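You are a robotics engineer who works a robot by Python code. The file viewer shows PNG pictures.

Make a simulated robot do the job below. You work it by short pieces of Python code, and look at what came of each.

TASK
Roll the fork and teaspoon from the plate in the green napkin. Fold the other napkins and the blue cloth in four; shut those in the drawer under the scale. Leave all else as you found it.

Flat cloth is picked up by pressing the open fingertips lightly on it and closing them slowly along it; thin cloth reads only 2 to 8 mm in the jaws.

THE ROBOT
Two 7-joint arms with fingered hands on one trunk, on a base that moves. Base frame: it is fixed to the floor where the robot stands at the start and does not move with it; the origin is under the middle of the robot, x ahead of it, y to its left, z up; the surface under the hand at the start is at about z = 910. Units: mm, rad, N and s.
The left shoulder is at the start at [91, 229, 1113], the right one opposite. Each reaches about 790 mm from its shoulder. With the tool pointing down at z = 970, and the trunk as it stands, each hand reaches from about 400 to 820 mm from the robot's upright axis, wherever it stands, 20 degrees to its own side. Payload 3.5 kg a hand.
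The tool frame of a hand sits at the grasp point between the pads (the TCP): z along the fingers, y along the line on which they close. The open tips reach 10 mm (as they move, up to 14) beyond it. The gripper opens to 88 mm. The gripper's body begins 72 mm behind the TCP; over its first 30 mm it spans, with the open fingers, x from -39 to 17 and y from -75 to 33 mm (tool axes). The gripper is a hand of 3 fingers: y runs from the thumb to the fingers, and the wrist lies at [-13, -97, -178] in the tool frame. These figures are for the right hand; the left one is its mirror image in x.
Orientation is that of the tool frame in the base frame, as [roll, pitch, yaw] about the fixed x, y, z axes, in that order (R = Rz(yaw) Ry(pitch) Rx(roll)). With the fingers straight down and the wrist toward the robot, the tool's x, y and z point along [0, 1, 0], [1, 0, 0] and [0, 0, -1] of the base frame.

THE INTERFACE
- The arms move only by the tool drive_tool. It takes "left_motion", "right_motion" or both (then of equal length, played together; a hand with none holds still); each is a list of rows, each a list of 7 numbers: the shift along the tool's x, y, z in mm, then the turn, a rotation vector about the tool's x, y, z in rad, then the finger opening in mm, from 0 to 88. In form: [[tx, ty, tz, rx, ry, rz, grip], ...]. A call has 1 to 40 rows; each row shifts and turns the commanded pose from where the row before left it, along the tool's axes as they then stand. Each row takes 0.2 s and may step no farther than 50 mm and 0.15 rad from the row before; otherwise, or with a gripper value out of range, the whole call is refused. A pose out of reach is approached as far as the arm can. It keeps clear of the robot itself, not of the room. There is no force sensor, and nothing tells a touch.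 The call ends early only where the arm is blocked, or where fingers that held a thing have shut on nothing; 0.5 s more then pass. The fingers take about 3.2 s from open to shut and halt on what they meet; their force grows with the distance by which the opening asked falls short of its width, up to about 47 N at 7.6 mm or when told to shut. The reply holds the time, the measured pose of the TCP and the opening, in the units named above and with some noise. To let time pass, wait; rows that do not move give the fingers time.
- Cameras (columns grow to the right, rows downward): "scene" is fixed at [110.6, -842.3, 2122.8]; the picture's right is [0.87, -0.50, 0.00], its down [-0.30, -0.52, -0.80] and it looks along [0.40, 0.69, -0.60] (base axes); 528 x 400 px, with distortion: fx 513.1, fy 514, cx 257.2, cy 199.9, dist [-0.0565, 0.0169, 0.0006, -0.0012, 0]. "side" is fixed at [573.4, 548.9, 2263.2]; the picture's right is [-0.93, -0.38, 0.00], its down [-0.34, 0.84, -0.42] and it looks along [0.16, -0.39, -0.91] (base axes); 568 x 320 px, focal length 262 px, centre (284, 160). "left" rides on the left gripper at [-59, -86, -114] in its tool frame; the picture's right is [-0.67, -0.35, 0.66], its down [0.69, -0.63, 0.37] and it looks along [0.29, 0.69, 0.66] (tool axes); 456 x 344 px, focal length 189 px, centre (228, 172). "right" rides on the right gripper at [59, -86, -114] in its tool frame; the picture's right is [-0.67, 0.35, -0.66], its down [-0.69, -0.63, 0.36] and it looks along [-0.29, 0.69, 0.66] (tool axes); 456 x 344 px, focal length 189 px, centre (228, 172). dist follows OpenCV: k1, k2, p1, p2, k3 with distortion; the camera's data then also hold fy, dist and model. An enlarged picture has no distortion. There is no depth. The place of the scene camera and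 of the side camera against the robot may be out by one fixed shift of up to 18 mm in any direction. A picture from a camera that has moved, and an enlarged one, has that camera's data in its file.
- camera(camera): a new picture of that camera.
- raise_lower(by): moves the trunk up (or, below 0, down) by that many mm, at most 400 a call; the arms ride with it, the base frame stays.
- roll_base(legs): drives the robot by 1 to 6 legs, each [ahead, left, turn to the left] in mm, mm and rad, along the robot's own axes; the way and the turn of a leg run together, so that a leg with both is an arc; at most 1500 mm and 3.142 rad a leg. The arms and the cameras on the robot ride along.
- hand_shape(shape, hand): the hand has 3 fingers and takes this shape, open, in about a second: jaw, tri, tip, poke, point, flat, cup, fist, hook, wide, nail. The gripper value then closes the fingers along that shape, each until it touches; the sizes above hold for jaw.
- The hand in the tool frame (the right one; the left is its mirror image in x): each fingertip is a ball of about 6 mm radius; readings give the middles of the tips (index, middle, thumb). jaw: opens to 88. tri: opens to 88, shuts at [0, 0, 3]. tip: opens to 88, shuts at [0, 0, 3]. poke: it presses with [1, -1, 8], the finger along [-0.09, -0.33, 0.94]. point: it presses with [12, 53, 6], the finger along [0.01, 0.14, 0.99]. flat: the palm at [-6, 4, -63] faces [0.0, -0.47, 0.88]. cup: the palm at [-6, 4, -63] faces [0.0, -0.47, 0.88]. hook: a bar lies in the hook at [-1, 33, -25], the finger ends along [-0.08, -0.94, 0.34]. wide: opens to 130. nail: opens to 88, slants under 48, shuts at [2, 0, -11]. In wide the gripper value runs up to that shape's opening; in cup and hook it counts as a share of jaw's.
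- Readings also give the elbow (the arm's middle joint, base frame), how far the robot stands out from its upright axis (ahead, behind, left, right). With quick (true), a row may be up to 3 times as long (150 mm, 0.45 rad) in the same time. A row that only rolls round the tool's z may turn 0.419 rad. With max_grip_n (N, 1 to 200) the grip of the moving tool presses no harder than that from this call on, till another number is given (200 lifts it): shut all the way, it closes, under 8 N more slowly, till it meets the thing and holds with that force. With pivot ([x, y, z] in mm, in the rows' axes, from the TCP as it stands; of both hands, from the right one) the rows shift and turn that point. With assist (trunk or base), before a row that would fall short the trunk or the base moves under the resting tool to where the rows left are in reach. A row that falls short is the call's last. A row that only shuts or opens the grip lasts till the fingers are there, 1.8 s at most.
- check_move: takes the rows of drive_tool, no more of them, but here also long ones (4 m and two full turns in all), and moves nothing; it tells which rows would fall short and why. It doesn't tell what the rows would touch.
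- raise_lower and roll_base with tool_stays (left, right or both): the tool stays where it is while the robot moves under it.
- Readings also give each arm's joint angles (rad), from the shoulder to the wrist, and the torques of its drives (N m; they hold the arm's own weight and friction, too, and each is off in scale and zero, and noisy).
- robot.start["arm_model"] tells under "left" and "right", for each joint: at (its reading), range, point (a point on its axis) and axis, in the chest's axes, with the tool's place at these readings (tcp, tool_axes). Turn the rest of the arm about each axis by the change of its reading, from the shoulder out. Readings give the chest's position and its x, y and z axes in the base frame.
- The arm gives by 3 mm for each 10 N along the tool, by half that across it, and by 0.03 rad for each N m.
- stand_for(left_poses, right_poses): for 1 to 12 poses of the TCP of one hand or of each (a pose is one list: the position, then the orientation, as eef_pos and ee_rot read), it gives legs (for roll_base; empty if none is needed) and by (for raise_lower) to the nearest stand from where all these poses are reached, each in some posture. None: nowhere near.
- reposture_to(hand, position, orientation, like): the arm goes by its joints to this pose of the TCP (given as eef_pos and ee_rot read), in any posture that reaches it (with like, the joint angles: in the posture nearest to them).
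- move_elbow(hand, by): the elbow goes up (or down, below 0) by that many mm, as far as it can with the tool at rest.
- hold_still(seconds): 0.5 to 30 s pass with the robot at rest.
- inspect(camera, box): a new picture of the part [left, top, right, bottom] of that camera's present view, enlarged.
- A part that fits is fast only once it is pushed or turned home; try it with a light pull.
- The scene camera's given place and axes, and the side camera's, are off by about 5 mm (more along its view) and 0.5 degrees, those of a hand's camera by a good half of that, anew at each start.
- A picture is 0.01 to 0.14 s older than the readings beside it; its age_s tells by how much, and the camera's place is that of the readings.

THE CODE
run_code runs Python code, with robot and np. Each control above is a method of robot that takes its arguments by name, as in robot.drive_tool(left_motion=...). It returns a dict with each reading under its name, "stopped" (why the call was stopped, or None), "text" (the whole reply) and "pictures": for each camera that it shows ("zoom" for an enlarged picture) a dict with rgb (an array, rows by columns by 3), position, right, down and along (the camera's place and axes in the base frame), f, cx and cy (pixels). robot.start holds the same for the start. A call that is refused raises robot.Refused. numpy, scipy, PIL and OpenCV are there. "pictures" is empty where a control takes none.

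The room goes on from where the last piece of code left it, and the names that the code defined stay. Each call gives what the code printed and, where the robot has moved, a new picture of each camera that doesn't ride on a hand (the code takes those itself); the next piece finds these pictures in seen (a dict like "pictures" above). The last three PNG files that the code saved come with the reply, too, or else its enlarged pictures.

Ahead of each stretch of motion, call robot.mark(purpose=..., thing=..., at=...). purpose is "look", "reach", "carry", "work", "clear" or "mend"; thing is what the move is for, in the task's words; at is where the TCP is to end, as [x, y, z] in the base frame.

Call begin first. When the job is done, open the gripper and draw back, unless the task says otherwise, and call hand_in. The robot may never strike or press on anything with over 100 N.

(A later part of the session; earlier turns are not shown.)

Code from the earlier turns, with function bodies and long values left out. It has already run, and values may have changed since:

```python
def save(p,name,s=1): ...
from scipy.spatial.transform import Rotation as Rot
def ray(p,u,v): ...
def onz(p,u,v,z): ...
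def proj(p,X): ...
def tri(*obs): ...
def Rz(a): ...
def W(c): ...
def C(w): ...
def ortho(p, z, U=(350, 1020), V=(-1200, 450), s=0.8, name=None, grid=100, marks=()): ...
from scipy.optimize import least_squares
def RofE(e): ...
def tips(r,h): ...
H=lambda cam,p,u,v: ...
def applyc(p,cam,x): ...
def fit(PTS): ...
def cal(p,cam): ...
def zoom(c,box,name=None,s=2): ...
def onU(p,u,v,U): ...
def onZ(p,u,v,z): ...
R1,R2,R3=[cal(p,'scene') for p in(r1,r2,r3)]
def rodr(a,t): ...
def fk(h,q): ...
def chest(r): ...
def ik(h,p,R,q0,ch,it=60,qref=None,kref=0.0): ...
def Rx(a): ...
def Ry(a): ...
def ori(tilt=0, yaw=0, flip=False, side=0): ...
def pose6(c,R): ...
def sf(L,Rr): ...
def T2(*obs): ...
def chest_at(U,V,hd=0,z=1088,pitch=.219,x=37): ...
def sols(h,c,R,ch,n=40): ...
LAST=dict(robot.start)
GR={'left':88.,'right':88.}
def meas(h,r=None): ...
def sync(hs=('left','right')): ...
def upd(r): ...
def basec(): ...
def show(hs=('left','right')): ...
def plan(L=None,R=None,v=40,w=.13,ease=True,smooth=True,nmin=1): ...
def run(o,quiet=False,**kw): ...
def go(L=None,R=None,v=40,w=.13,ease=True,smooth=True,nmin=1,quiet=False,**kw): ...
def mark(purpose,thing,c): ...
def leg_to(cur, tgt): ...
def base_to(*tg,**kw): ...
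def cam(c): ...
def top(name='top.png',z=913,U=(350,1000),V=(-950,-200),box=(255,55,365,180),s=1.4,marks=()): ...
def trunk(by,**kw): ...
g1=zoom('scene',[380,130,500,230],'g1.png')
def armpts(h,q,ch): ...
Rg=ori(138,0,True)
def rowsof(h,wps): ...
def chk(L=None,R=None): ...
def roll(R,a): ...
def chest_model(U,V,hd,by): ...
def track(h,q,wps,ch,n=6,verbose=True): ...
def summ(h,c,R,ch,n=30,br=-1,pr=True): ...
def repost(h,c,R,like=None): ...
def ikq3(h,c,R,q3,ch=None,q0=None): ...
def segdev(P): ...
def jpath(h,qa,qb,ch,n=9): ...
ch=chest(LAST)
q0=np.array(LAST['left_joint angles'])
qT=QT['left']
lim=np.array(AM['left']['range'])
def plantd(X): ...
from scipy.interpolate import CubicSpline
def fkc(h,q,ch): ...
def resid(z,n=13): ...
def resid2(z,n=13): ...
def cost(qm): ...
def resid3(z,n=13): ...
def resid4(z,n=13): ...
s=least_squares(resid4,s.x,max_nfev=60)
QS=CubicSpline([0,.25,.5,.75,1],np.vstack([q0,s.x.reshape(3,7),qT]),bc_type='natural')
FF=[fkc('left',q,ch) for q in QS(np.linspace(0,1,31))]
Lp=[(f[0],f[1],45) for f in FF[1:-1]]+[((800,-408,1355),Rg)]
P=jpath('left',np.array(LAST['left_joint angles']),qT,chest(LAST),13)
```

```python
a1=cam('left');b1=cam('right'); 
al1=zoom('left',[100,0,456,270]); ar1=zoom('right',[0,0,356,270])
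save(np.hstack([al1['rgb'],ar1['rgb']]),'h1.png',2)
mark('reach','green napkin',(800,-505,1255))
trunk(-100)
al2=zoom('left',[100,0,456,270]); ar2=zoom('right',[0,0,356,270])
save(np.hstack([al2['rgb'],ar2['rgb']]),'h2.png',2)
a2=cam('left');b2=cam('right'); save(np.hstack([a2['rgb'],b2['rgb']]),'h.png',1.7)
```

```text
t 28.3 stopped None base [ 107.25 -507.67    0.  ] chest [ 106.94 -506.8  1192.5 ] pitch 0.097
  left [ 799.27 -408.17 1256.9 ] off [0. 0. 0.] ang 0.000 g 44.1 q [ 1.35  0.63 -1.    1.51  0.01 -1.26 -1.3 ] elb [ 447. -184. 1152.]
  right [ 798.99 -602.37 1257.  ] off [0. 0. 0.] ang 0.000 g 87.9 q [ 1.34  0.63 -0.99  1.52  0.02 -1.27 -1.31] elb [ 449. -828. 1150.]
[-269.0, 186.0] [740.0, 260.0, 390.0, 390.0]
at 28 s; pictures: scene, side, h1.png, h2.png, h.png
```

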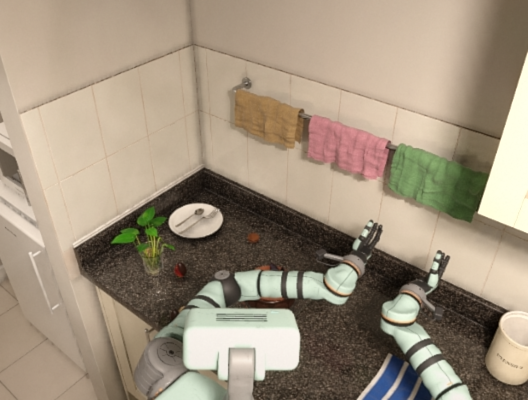

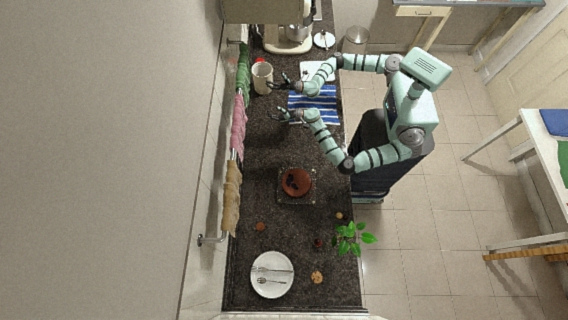

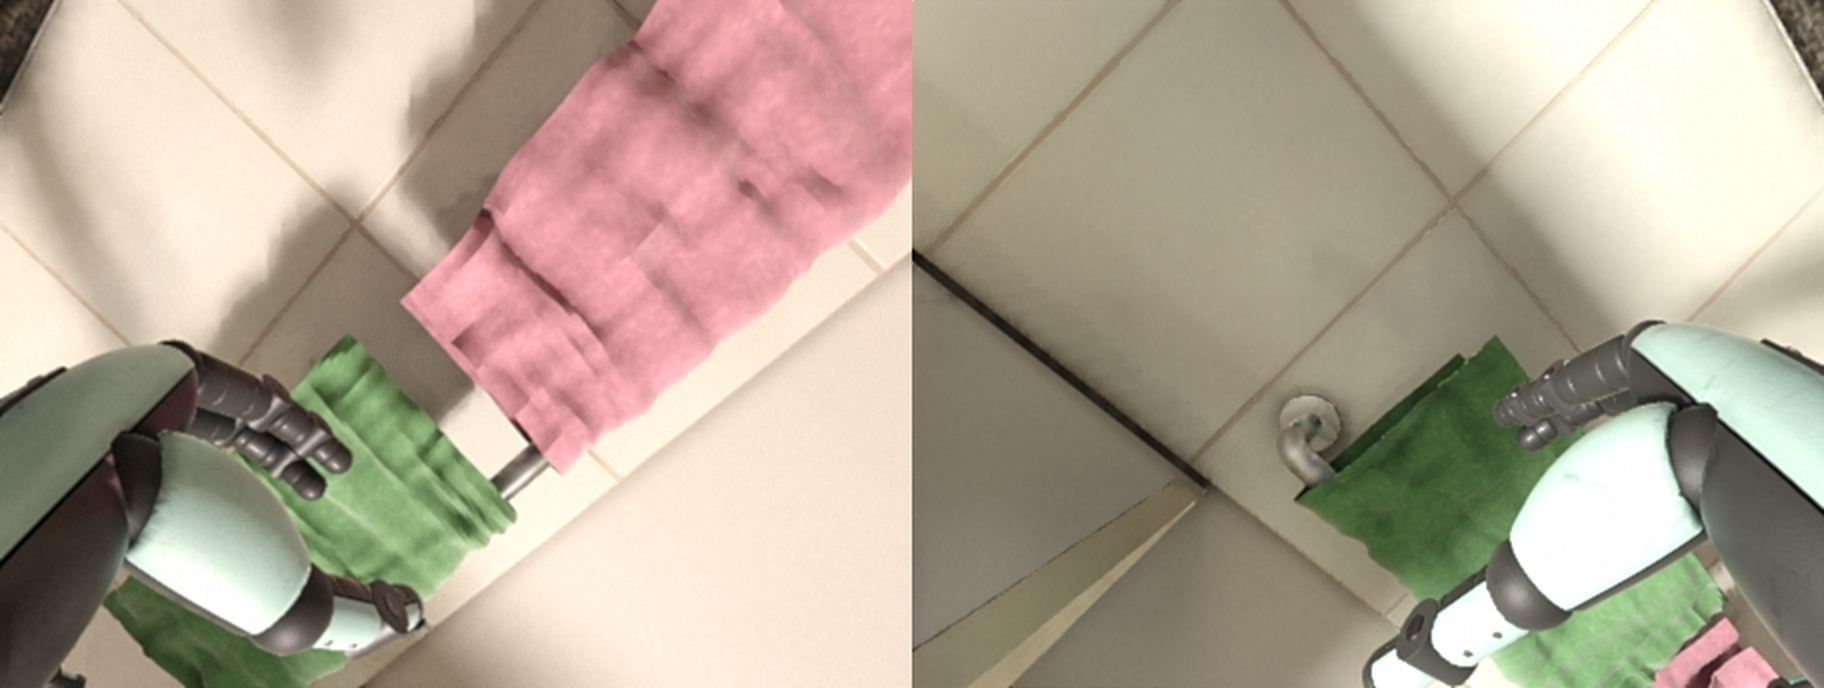

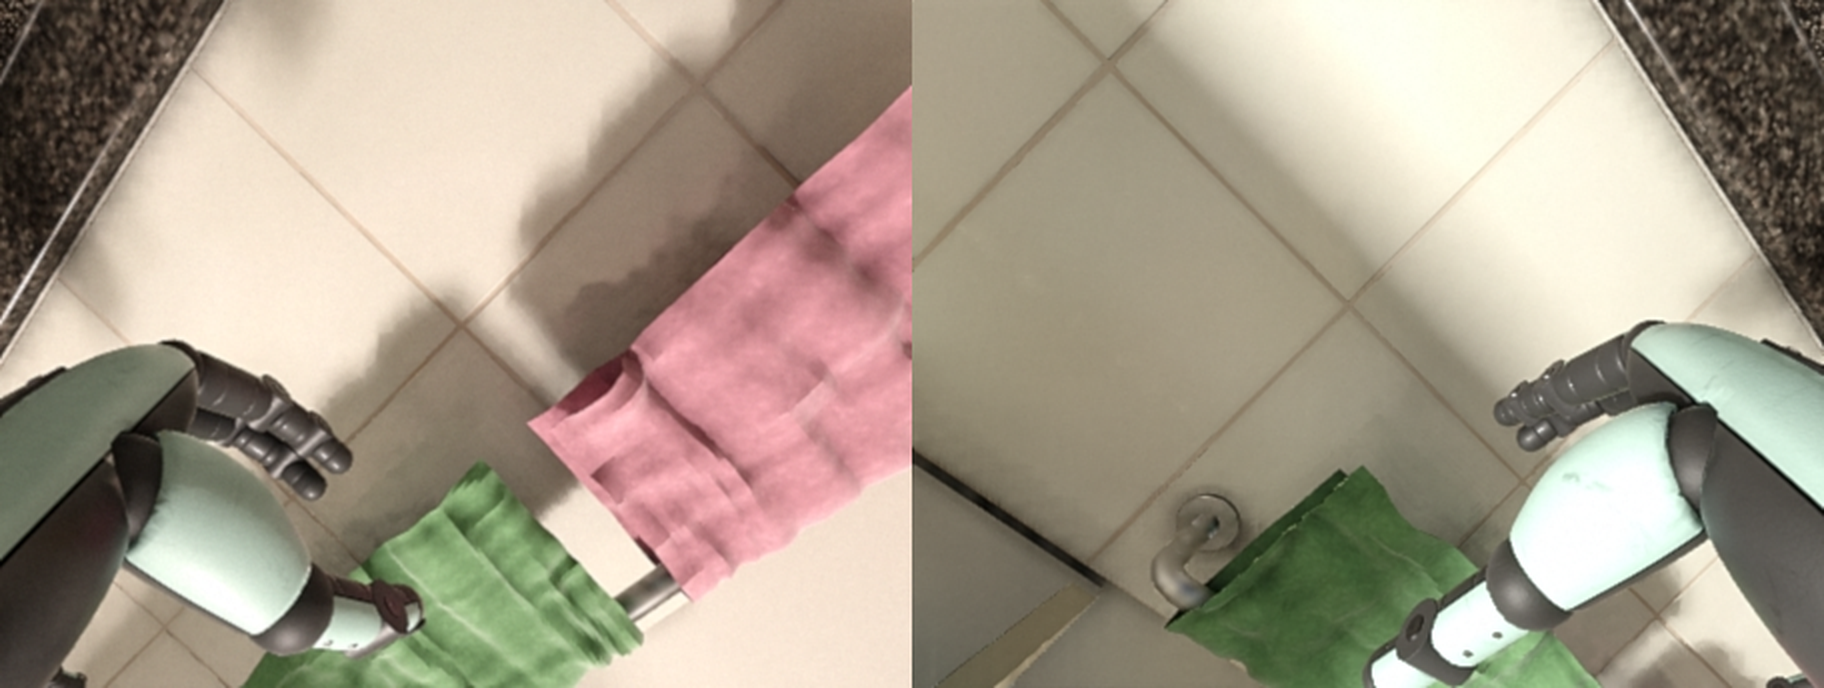

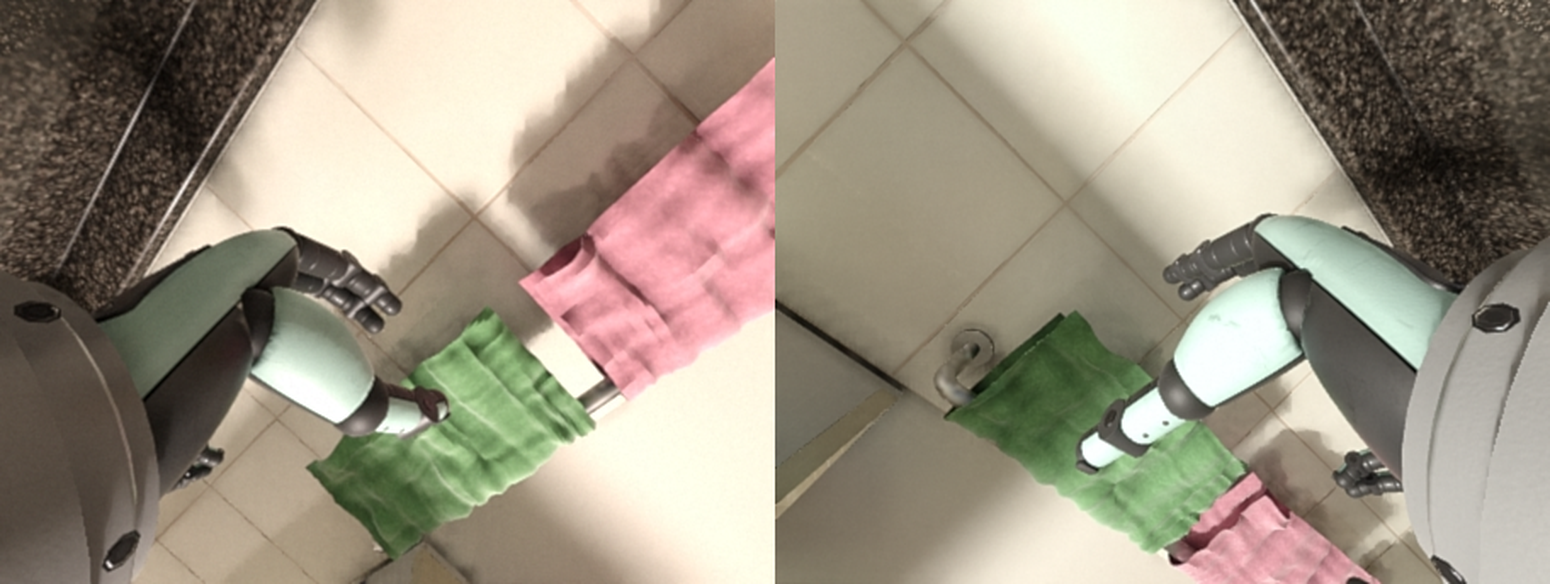

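```python
print('R front',T2((ar1,585,336),(ar2,451,466),(g1,773,743)))
print('R back',T2((ar1,549,353),(ar2,428,469)))
print('L front',T2((al1,350,335),(al2,483,462),(g1,106,442)))
print('pink R',T2((al1,400,300),(al2,527,424),(R2,757,708)))
print('cab',T2((ar1,298,487),(ar2,192,586)))
def hem(ps,pts,ph,poly,U=(880,950)):
    poly=np.array(poly,float)/ph.get('s',2); out=[]
    dense=np.vstack([np.linspace(poly[i],poly[i+1],40) for i in range(len(poly)-1)])
    for u,v in pts:
        Us=np.arange(U[0],U[1],.5); X=np.array([onU(ps,u/2,v/2,a) for a in Us]); uv=proj(ph,W(X))
        d=np.linalg.norm(uv[:,None]-dense[None],axis=2).min(1); i=d.argmin(); out.append(X[i]); print(X[i].round(),'%.1f'%d[i])
    return np.array(out)
hem(g1,[(106,442),(140,482),(180,507),(230,531),(300,541),(333,570)],al2,[(483,462),(470,470),(445,495),(425,520),(385,541),(360,565)])
hem(g1,[(773,743),(720,721),(660,708),(620,690),(570,661),(510,640)],ar2,[(451,466),(470,490),(490,515),(510,530),(545,548),(565,568)])
```

```text
R front (array([ 912.89, -622.  , 1297.58]), [0.8, 0.7, 1.5])
R back (array([ 943.66, -626.21, 1315.81]), [0.3, 0.3])
L front (array([ 921.16, -380.06, 1303.93]), [0.7, 0.5, 0.3])
pink R (array([ 919.26, -347.78, 1307.73]), [3.2, 3.9, 3.8])
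cab (array([ 994.66, -673.62, 1495.31]), [1.1, 1.1])
[ 921. -380. 1304.] 0.2
[ 912. -399. 1301.] 0.1
[ 906. -417. 1302.] 0.1
[ 907. -435. 1300.] 0.1
[ 916. -456. 1300.] 0.1
[ 911. -471. 1298.] 1.7
[ 913. -621. 1298.] 0.1
[ 910. -604. 1300.] 0.2
[ 904. -587. 1301.] 0.3
[ 906. -573. 1299.] 0.2
[ 914. -553. 1297.] 0.1
[ 912. -533. 1297.] 1.4
at 28 s; pictures: none, as the robot has not moved
```

```python
L=[((893,-401,1283),Rg,40),((909,-401,1300),Rg,40),((911,-401,1325),Rg,40)]
Rr=[((891,-603,1282),Rg,40),((907,-603,1299),Rg,40),((909,-603,1324),Rg,40)]
r=robot.check_move(left_motion=rowsof('left',L),right_motion=rowsof('right',Rr)); print(r['text'])
if 'every row' in r['text']:
    mark('reach','green napkin',(910,-502,1324))
    go(L=L,R=Rr,v=16)
    def hands(name='h.png',box=(130,110,330,300),s=2):
        l=zoom('left',(456-box[2],box[1],456-box[0],box[3])); r=zoom('right',box); save(np.hstack([l['rgb'],r['rgb']]),name,s); return l,r
    hl,hr=hands()
    g3=zoom('scene',[370,130,500,240],'g3.png')
```

```text
every row is in reach
left fingertips at the last pose, as now bent (base frame): [[1016.0, -33.0, 1306.0], [1020.0, -46.0, 1306.0], [977.0, -53.0, 1344.0]]
right fingertips at the last pose, as now bent (base frame): [[1103.0, -226.0, 1291.0], [1099.0, -212.0, 1291.0], [1031.0, -249.0, 1357.0]]
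t 31.7 stopped None base [ 107.15 -507.63    0.  ] chest [ 107.55 -506.61 1192.6 ] pitch 0.097
  left [ 912.14 -399.81 1322.1 ] off [ 1.14  1.19 -2.9 ] ang 0.001 g 40.3 q [ 1.67  0.41 -1.1   0.68 -0.09 -0.69 -1.34] elb [ 464. -277. 1224.]
  right [ 910.92 -602.55 1323.2 ] off [ 1.92  0.45 -0.8 ] ang 0.006 g 39.7 q [ 1.67  0.4  -1.09  0.68 -0.1  -0.71 -1.34] elb [ 467. -731. 1223.]
at 32 s; pictures: scene, side, h.png, g3.png
```

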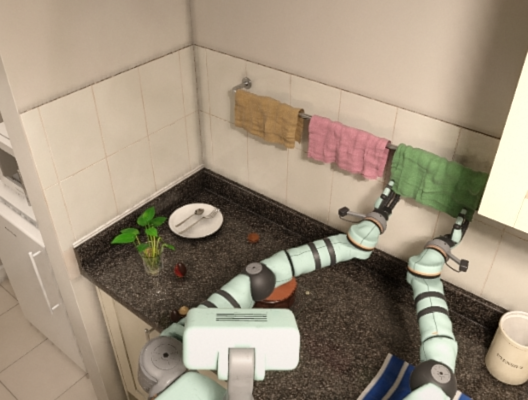

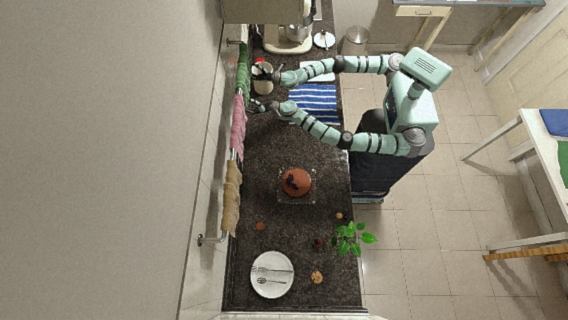

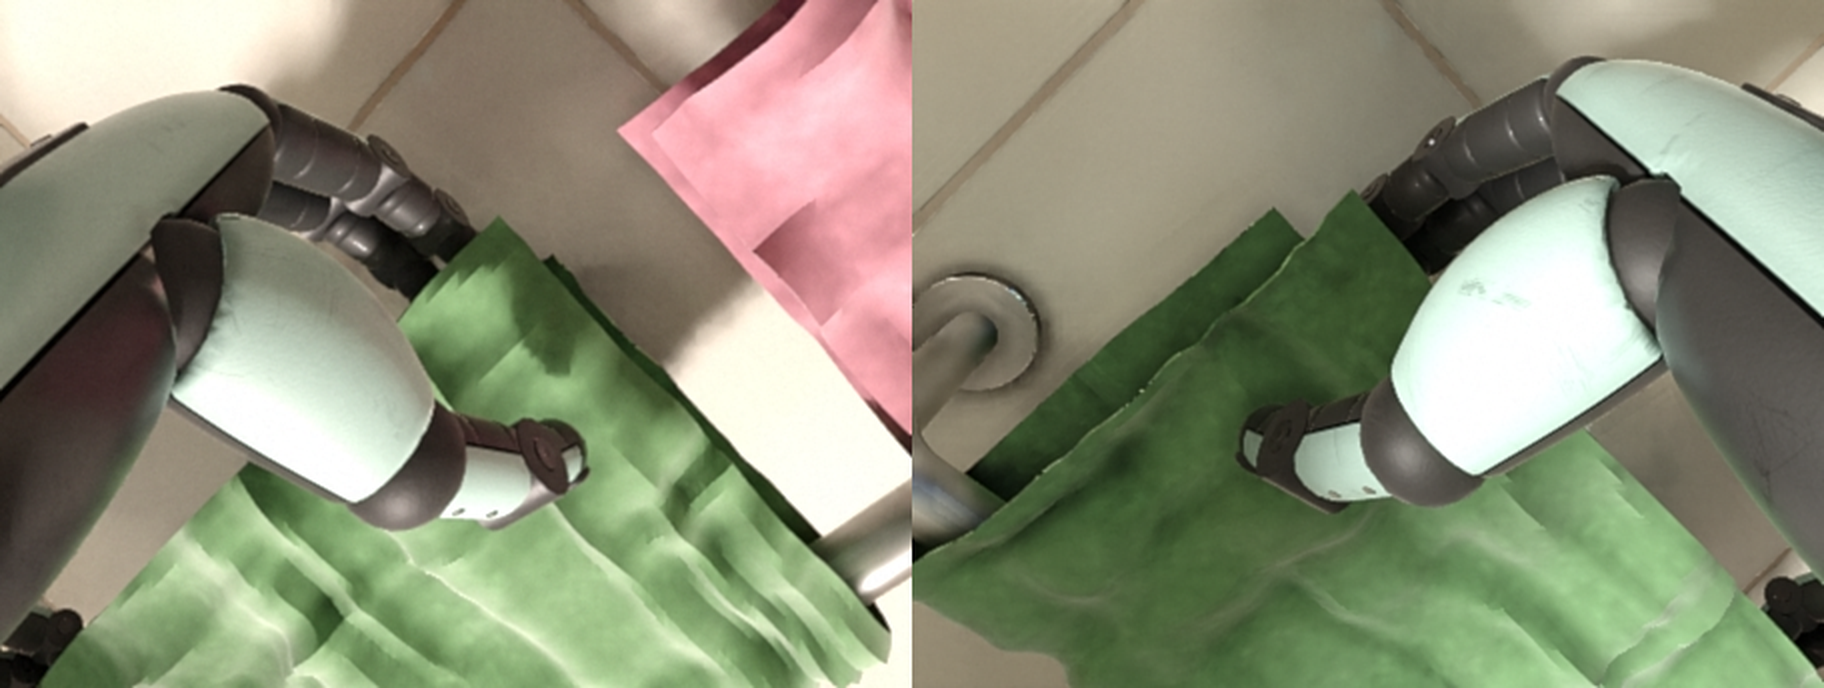

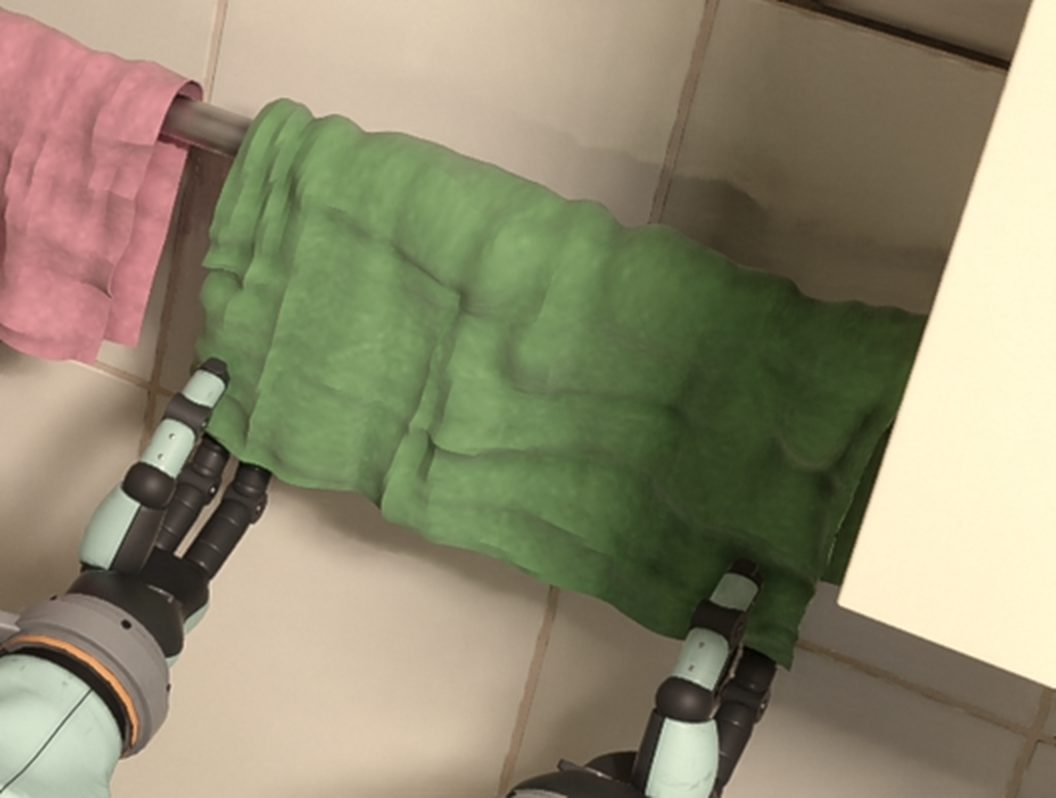

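```python
def grip(gl=None,gr=None,n=1,**kw):
    d={h+'_motion':[[0,0,0,0,0,0,float(g)]]*n for h,g in(('left',gl),('right',gr)) if g is not None}
    r=upd(robot.drive_tool(**d,**kw))
    for h,g in(('left',gl),('right',gr)):
        if g is not None: GR[h]=float(g)
    show([h for h,g in(('left',gl),('right',gr)) if g is not None]); return r
grip(0,0)
print(LAST['left_fingertips'],LAST['right_fingertips'])
hl,hr=hands()
g3=zoom('scene',[370,130,500,240],'g3.png')
```

```text
t 35.5 stopped None base [ 107.15 -507.63    0.  ] chest [ 107.61 -506.74 1192.6 ] pitch 0.098
  left [ 911.53 -400.54 1322.5 ] off [ 0.53  0.46 -2.5 ] ang 0.002 g 0.0 q [ 1.67  0.41 -1.1   0.69 -0.09 -0.69 -1.34] elb [ 464. -277. 1224.]
  right [ 910.31 -602.74 1322.  ] off [ 1.31  0.26 -2.  ] ang 0.006 g 0.0 q [ 1.66  0.4  -1.09  0.69 -0.1  -0.72 -1.34] elb [ 467. -732. 1222.]
[[-5.3, -2.2, 2.2], [10.5, 0.7, 5.1], [2.5, -2.2, 2.2]] [[5.5, 1.6, 2.6], [-10.4, 1.0, 3.9], [-2.0, -0.9, 2.0]]
at 36 s; pictures: scene, side, h.png, g3.png
```

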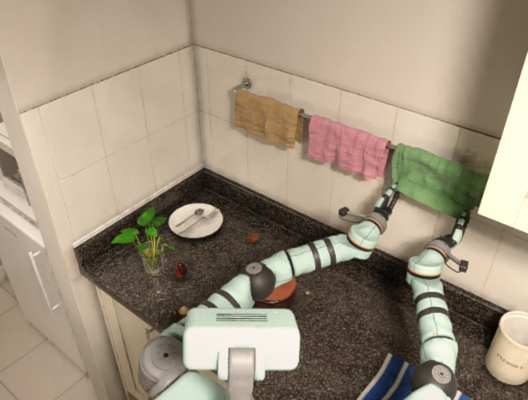

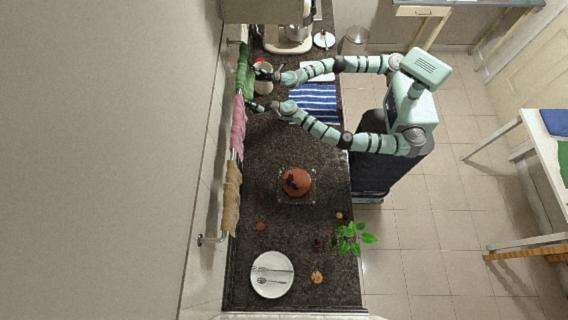

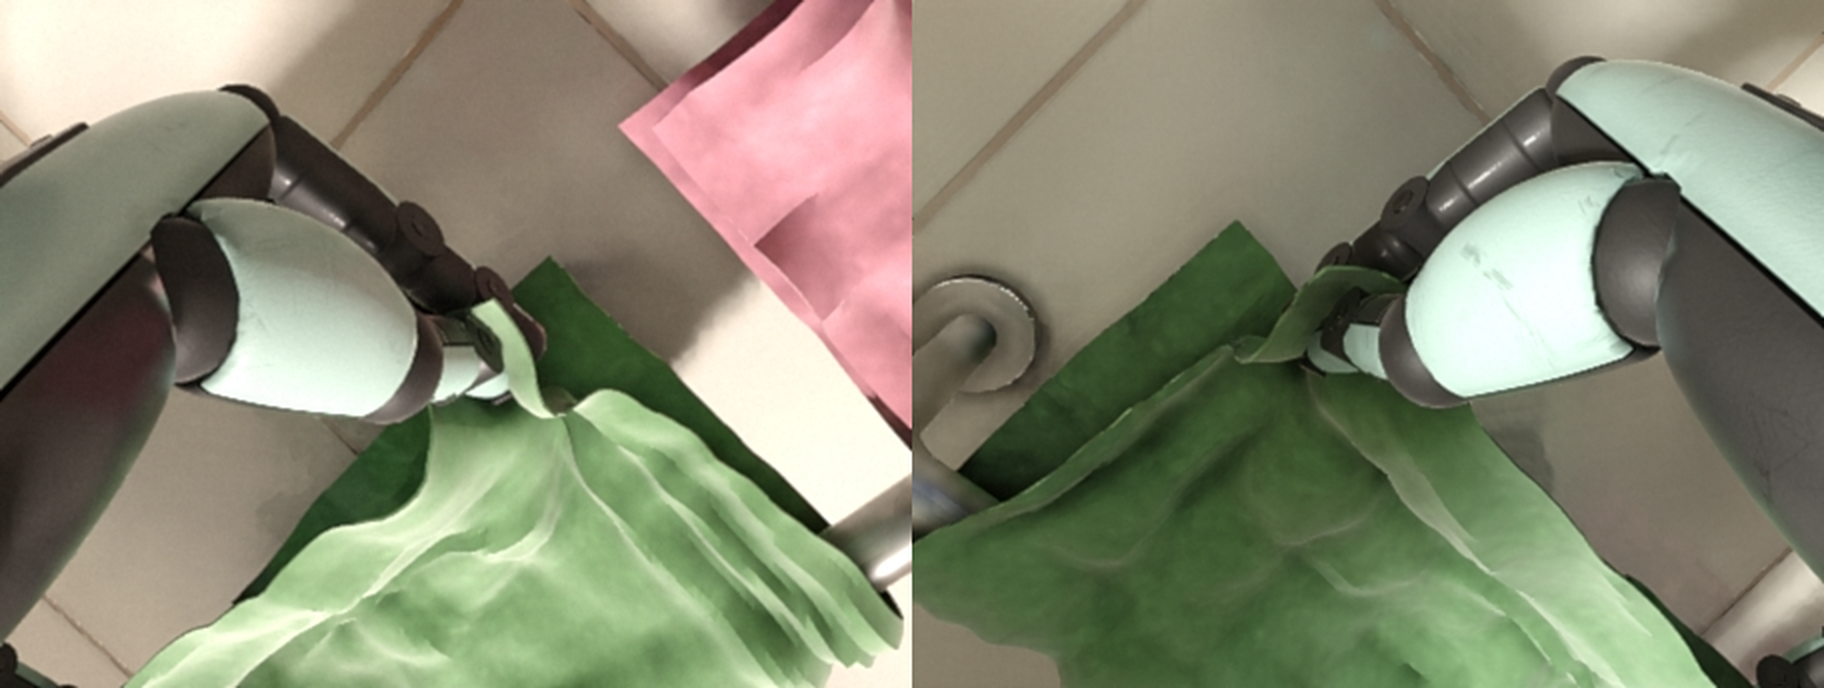

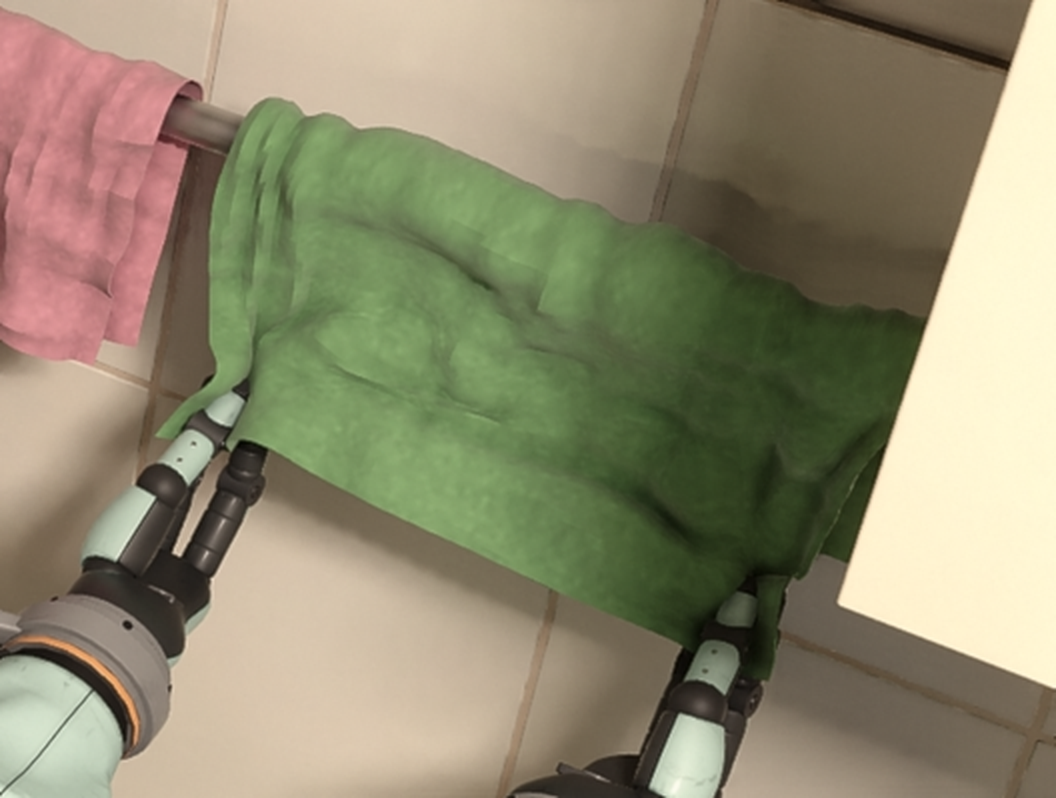

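```python
def chest_model(U,V,hd,by):
    bs=[-169,0,100,200,286]
    return chest_at(U,V,hd,z=np.interp(by,bs,[915,1088,1192.6,1295,1381]),pitch=np.interp(by,bs,[.45,.219,.097,.023,0]),x=np.interp(by,bs,[100,35,0,-24,-30]))
for h,v,v2 in(('left',-403,-313),('right',-601,-511)):
    q,_,_=track(h,LAST[h+'_joint angles'],[((840,v,1350),ori(125,0,True)),((745,v,1380),ori(100,0,True))],chest(LAST))
    track(h,q,[((680,(v+v2)/2,1280),ori(80,0,True)),((690,v2,1165),ori(65,0,True)),((600,v2,1060),ori(58,0,True)),((440,v2,935),ori(58,0,True))],chest_model(17,-507,0,100))
L=[((840,-403,1350),ori(125,0,True)),((745,-403,1380),ori(100,0,True))]
Rr=[((840,-601,1350),ori(125,0,True)),((745,-601,1380),ori(100,0,True))]
r=robot.check_move(left_motion=rowsof('left',L),right_motion=rowsof('right',Rr)); print(r['text'])
if 'every row' in r['text']:
    mark('carry','green napkin',(440,-412,935))
    go(L=L,R=Rr,v=22)
    g3=zoom('scene',[330,130,500,270],'g3.png')
```

```text
left [ 840 -403 1350] [ 1.65  0.64 -0.99  1.26  0.56 -1.18 -1.64] err 0 0.00 elb [ 458. -209. 1242.] wr [ 639. -416. 1327.]
   left [ 745 -403 1380] [ 1.8   0.73 -0.83  1.47  1.38 -1.87 -1.6 ] err 0 0.00 elb [ 444. -196. 1296.] wr [ 553. -416. 1445.]
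   left [ 680. -358. 1280.] [ 1.69  0.76 -0.83  1.33  1.64 -1.93 -1.71] err 0 0.00 elb [ 357. -181. 1268.] wr [ 522. -371. 1406.]
   left [ 690 -313 1165] [ 1.54  0.77 -0.85  1.23  1.75 -1.93 -1.83] err 0 0.00 elb [ 356. -164. 1224.] wr [ 570. -326. 1328.]
   left [ 600 -313 1060] [ 1.31  0.93 -0.91  1.7   1.81 -1.93 -1.55] err 0 0.00 elb [ 325. -106. 1178.] wr [ 501. -326. 1236.]
   left [ 440 -313  935] [ 0.94  1.07 -1.04  2.32  1.47 -1.85 -1.17] err 0 0.00 elb [ 261.  -50. 1115.] wr [ 340. -326. 1111.]
   right [ 840 -601 1350] [ 1.65  0.62 -0.96  1.25  0.55 -1.2  -1.64] err 0 0.00 elb [ 463. -797. 1238.] wr [ 639. -588. 1327.]
   right [ 745 -601 1380] [ 1.78  0.69 -0.79  1.46  1.36 -1.92 -1.58] err 0 0.00 elb [ 451. -807. 1289.] wr [ 553. -588. 1445.]
   right [ 680. -556. 1280.] [ 1.79  0.48 -0.84  1.13  1.55 -1.97 -1.62] err 0 0.00 elb [ 371. -749. 1274.] wr [ 522. -543. 1406.]
   right [ 690 -511 1165] [ 1.75  0.26 -0.87  0.79  1.58 -1.91 -1.73] err 0 0.00 elb [ 371. -687. 1242.] wr [ 570. -498. 1328.]
   right [ 600 -511 1060] [ 1.49  0.39 -0.97  1.36  1.73 -2.07 -1.3 ] err 0 0.00 elb [ 375. -749. 1171.] wr [ 501. -498. 1236.]
   right [ 440 -511  935] [ 1.25  0.44 -1.25  1.96  1.58 -2.11 -0.75] err 0 0.00 elb [ 355. -785. 1097.] wr [ 340. -498. 1111.]
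every row is in reach
left fingertips at the last pose, as now bent (base frame): [[841.0, -102.0, 1381.0], [849.0, -115.0, 1378.0], [844.0, -110.0, 1381.0]]
right fingertips at the last pose, as now bent (base frame): [[916.0, -296.0, 1377.0], [912.0, -282.0, 1379.0], [912.0, -290.0, 1379.0]]
t 38.6 stopped None base [ 107.15 -507.63    0.  ] chest [ 106.94 -506.8  1191.8 ] pitch 0.098
  left [ 745.35 -402.92 1378.1 ] off [ 0.35  0.08 -1.9 ] ang 0.005 g 0.0 q [ 1.82  0.75 -0.86  1.48  1.4  -1.85 -1.59] elb [ 440. -191. 1301.]
  right [ 744.75 -601.28 1377.9 ] off [-0.25 -0.28 -2.1 ] ang 0.008 g 0.0 q [ 1.79  0.72 -0.81  1.48  1.37 -1.9  -1.57] elb [ 447. -812. 1293.]
at 39 s; pictures: scene, side, g3.png
```

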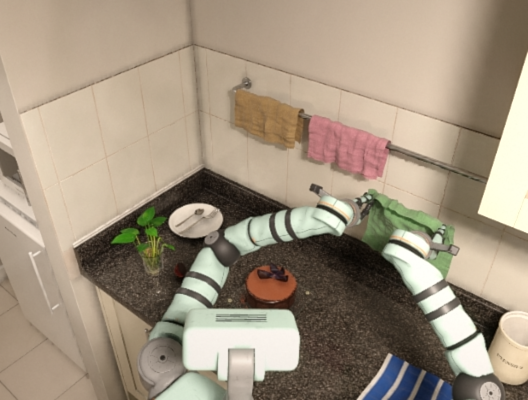

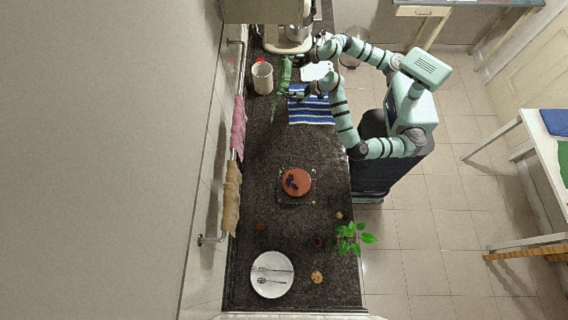

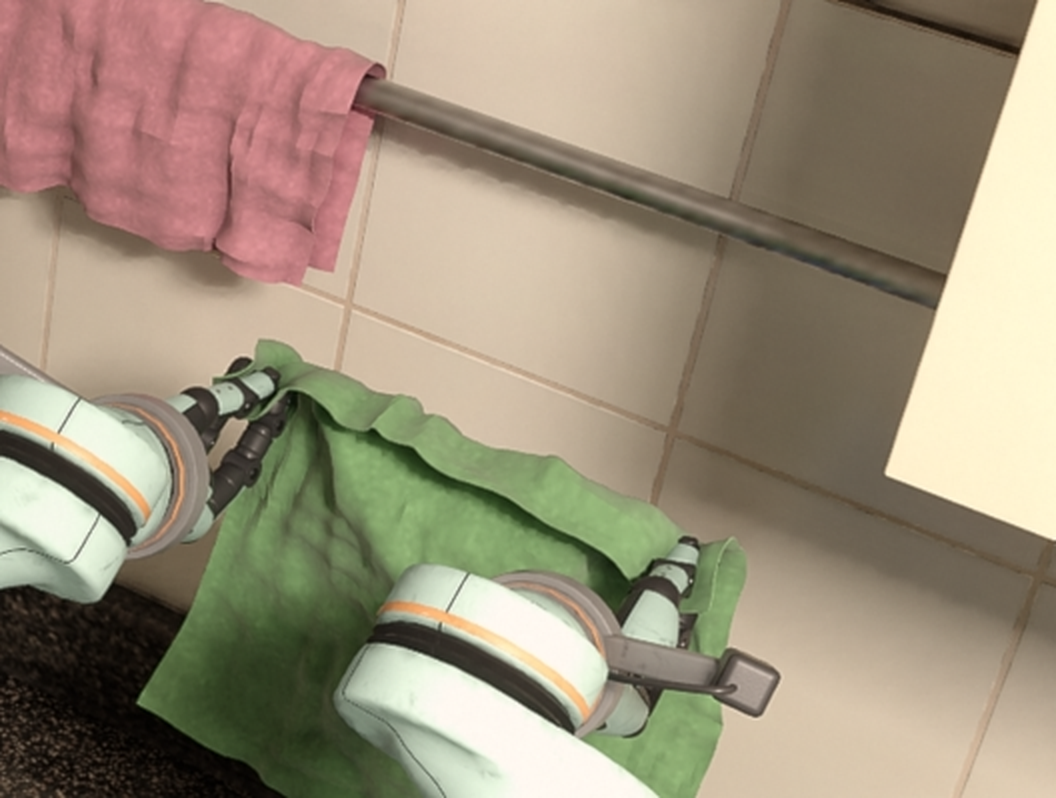

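```python
g4=zoom('side',[255,45,335,130],'g4.png')
print([onU(g3,138/2,703/2,U) for U in(740,755,770)])
a=cam('left');b=cam('right'); save(np.hstack([a['rgb'],b['rgb']]),'h.png',1.7)
```

```text
[array([ 740.  , -374.19, 1174.73]), array([ 755.  , -366.9 , 1159.64]), array([ 770.  , -359.61, 1144.55])]
at 42 s; pictures: g4.png, h.png
```

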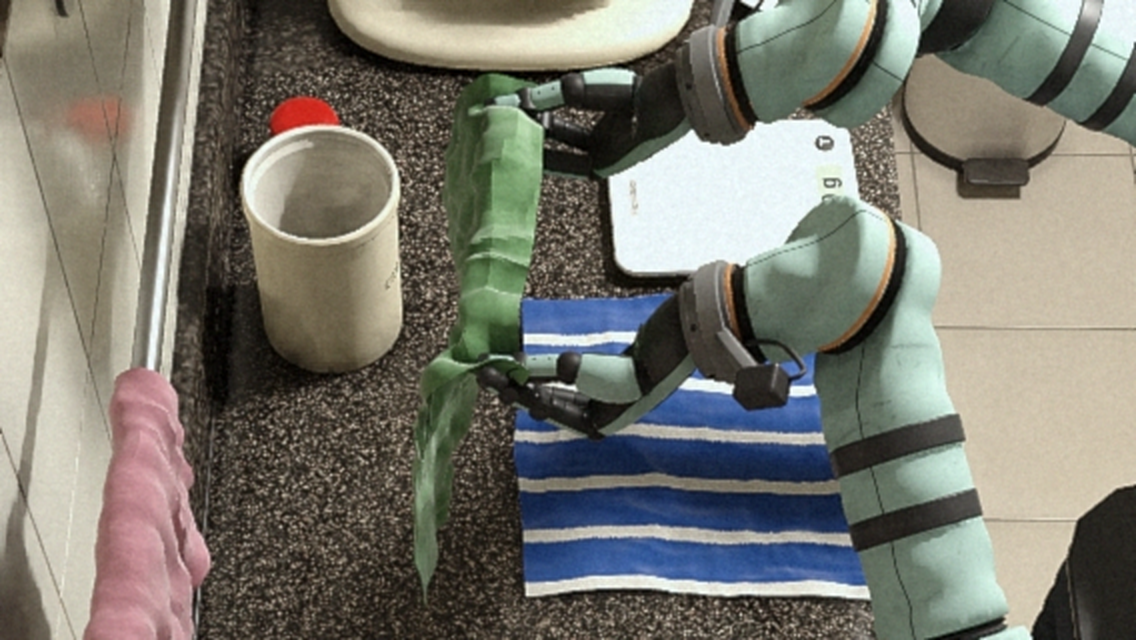

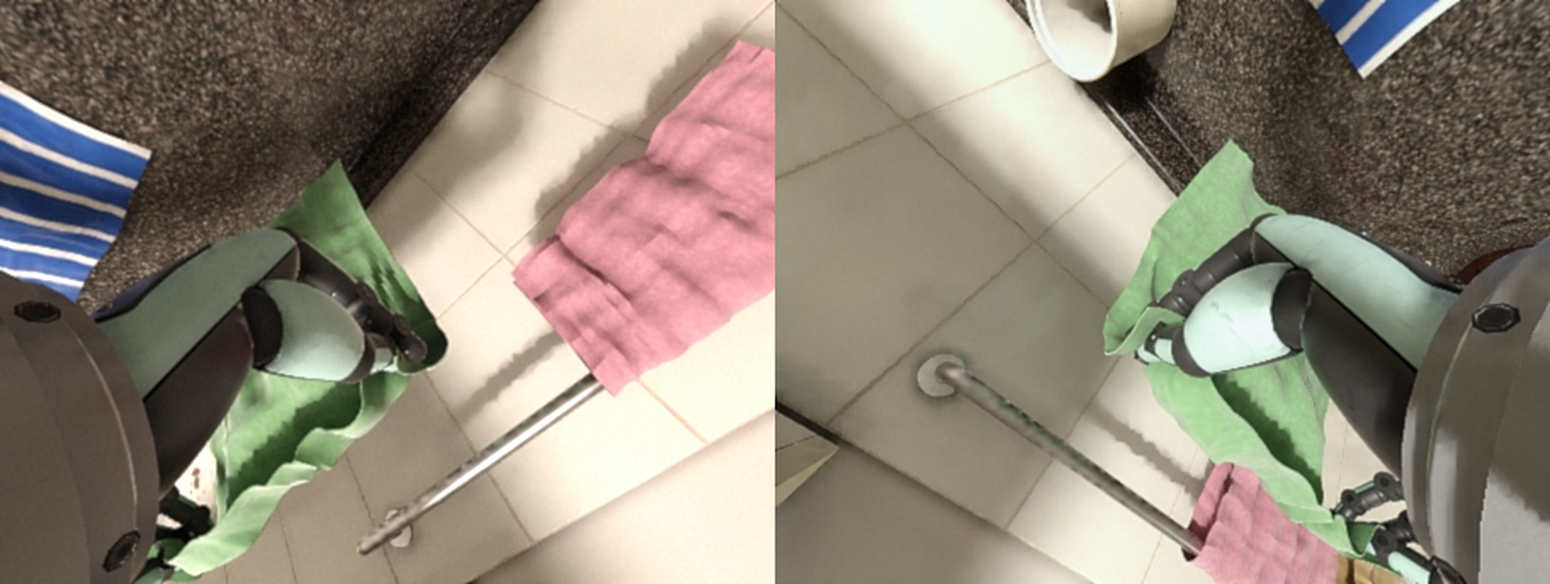

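```python
a['s']=1.7;b['s']=1.7
print(T2((g3,138,703),(g4,424,603),(a,339,157)))
print([onU(b,(1232-775)/1.7,140/1.7,U) for U in(745,760)])
base_to((20,-420,0))
```

```text
(array([ 777.92, -374.07, 1165.17]), [22.8, 13.4, 10.6])
[array([ 745.  , -632.32, 1210.06]), array([ 760.  , -629.29, 1182.33])]
t 43.4 stopped None base [  14.39 -421.6     0.01] chest [  18.04 -417.97 1191.8 ] pitch 0.096
  left [ 657.05 -313.67 1379.1 ] off [0. 0. 0.] ang 0.000 g 0.0 q [ 1.82  0.75 -0.86  1.48  1.4  -1.84 -1.59] elb [ 352. -104. 1301.]
  right [ 656.19 -512.15 1378.7 ] off [0. 0. 0.] ang 0.000 g 0.0 q [ 1.79  0.72 -0.81  1.48  1.37 -1.9  -1.57] elb [ 360. -724. 1293.]
at 44 s; pictures: scene, side
```

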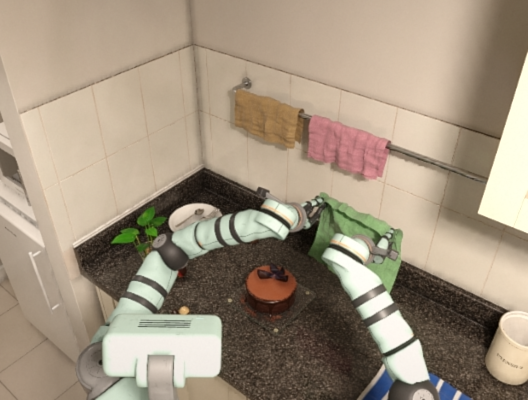

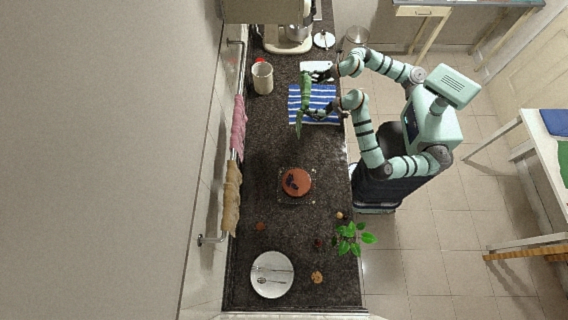

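```python
def two(path,vl,vr): return dict(L=[((u,vl,z),R) for u,z,R in path],R=[((u,vr,z),R) for u,z,R in path])
def chk2(L=None,R=None):
    r=robot.check_move(**{h+'_motion':rowsof(h,x) for h,x in(('left',L),('right',R)) if x}); t=r['text']; ok='every row' in t and 'fall short' not in t
    if not ok: print(t)
    return ok
F=lambda t:ori(t,0,True)
path=[(700,1260,F(80)),(712,1165,F(70)),(650,1100,F(63)),(545,1010,F(58)),(442,940,F(58))]
d=two(path,-315,-513)
if chk2(**d):
    mark('carry','green napkin',(442,-414,940))
    go(**d,v=20)
    pt=top(); g3=zoom('scene',[270,250,430,400],'g3.png'); hl,hr=hands(box=(0,0,456,344),s=1.7)
```

```text
t 54.0 stopped None base [  14.63 -421.81    0.01] chest [  19.1  -419.13 1191.8 ] pitch 0.097
  left [ 444.31 -315.89  939.2 ] off [ 2.31 -0.89 -0.8 ] ang 0.002 g 0.0 q [ 1.2   0.79 -1.24  2.21  1.55 -1.96 -0.88] elb [ 330.  -42. 1122.]
  right [ 443.97 -513.28  939.3 ] off [ 1.97 -0.28 -0.7 ] ang 0.003 g 0.0 q [ 1.17  0.76 -1.2   2.2   1.56 -2.02 -0.86] elb [ 333. -788. 1111.]
at 54 s; pictures: scene, side, top.png, g3.png, h.png
```

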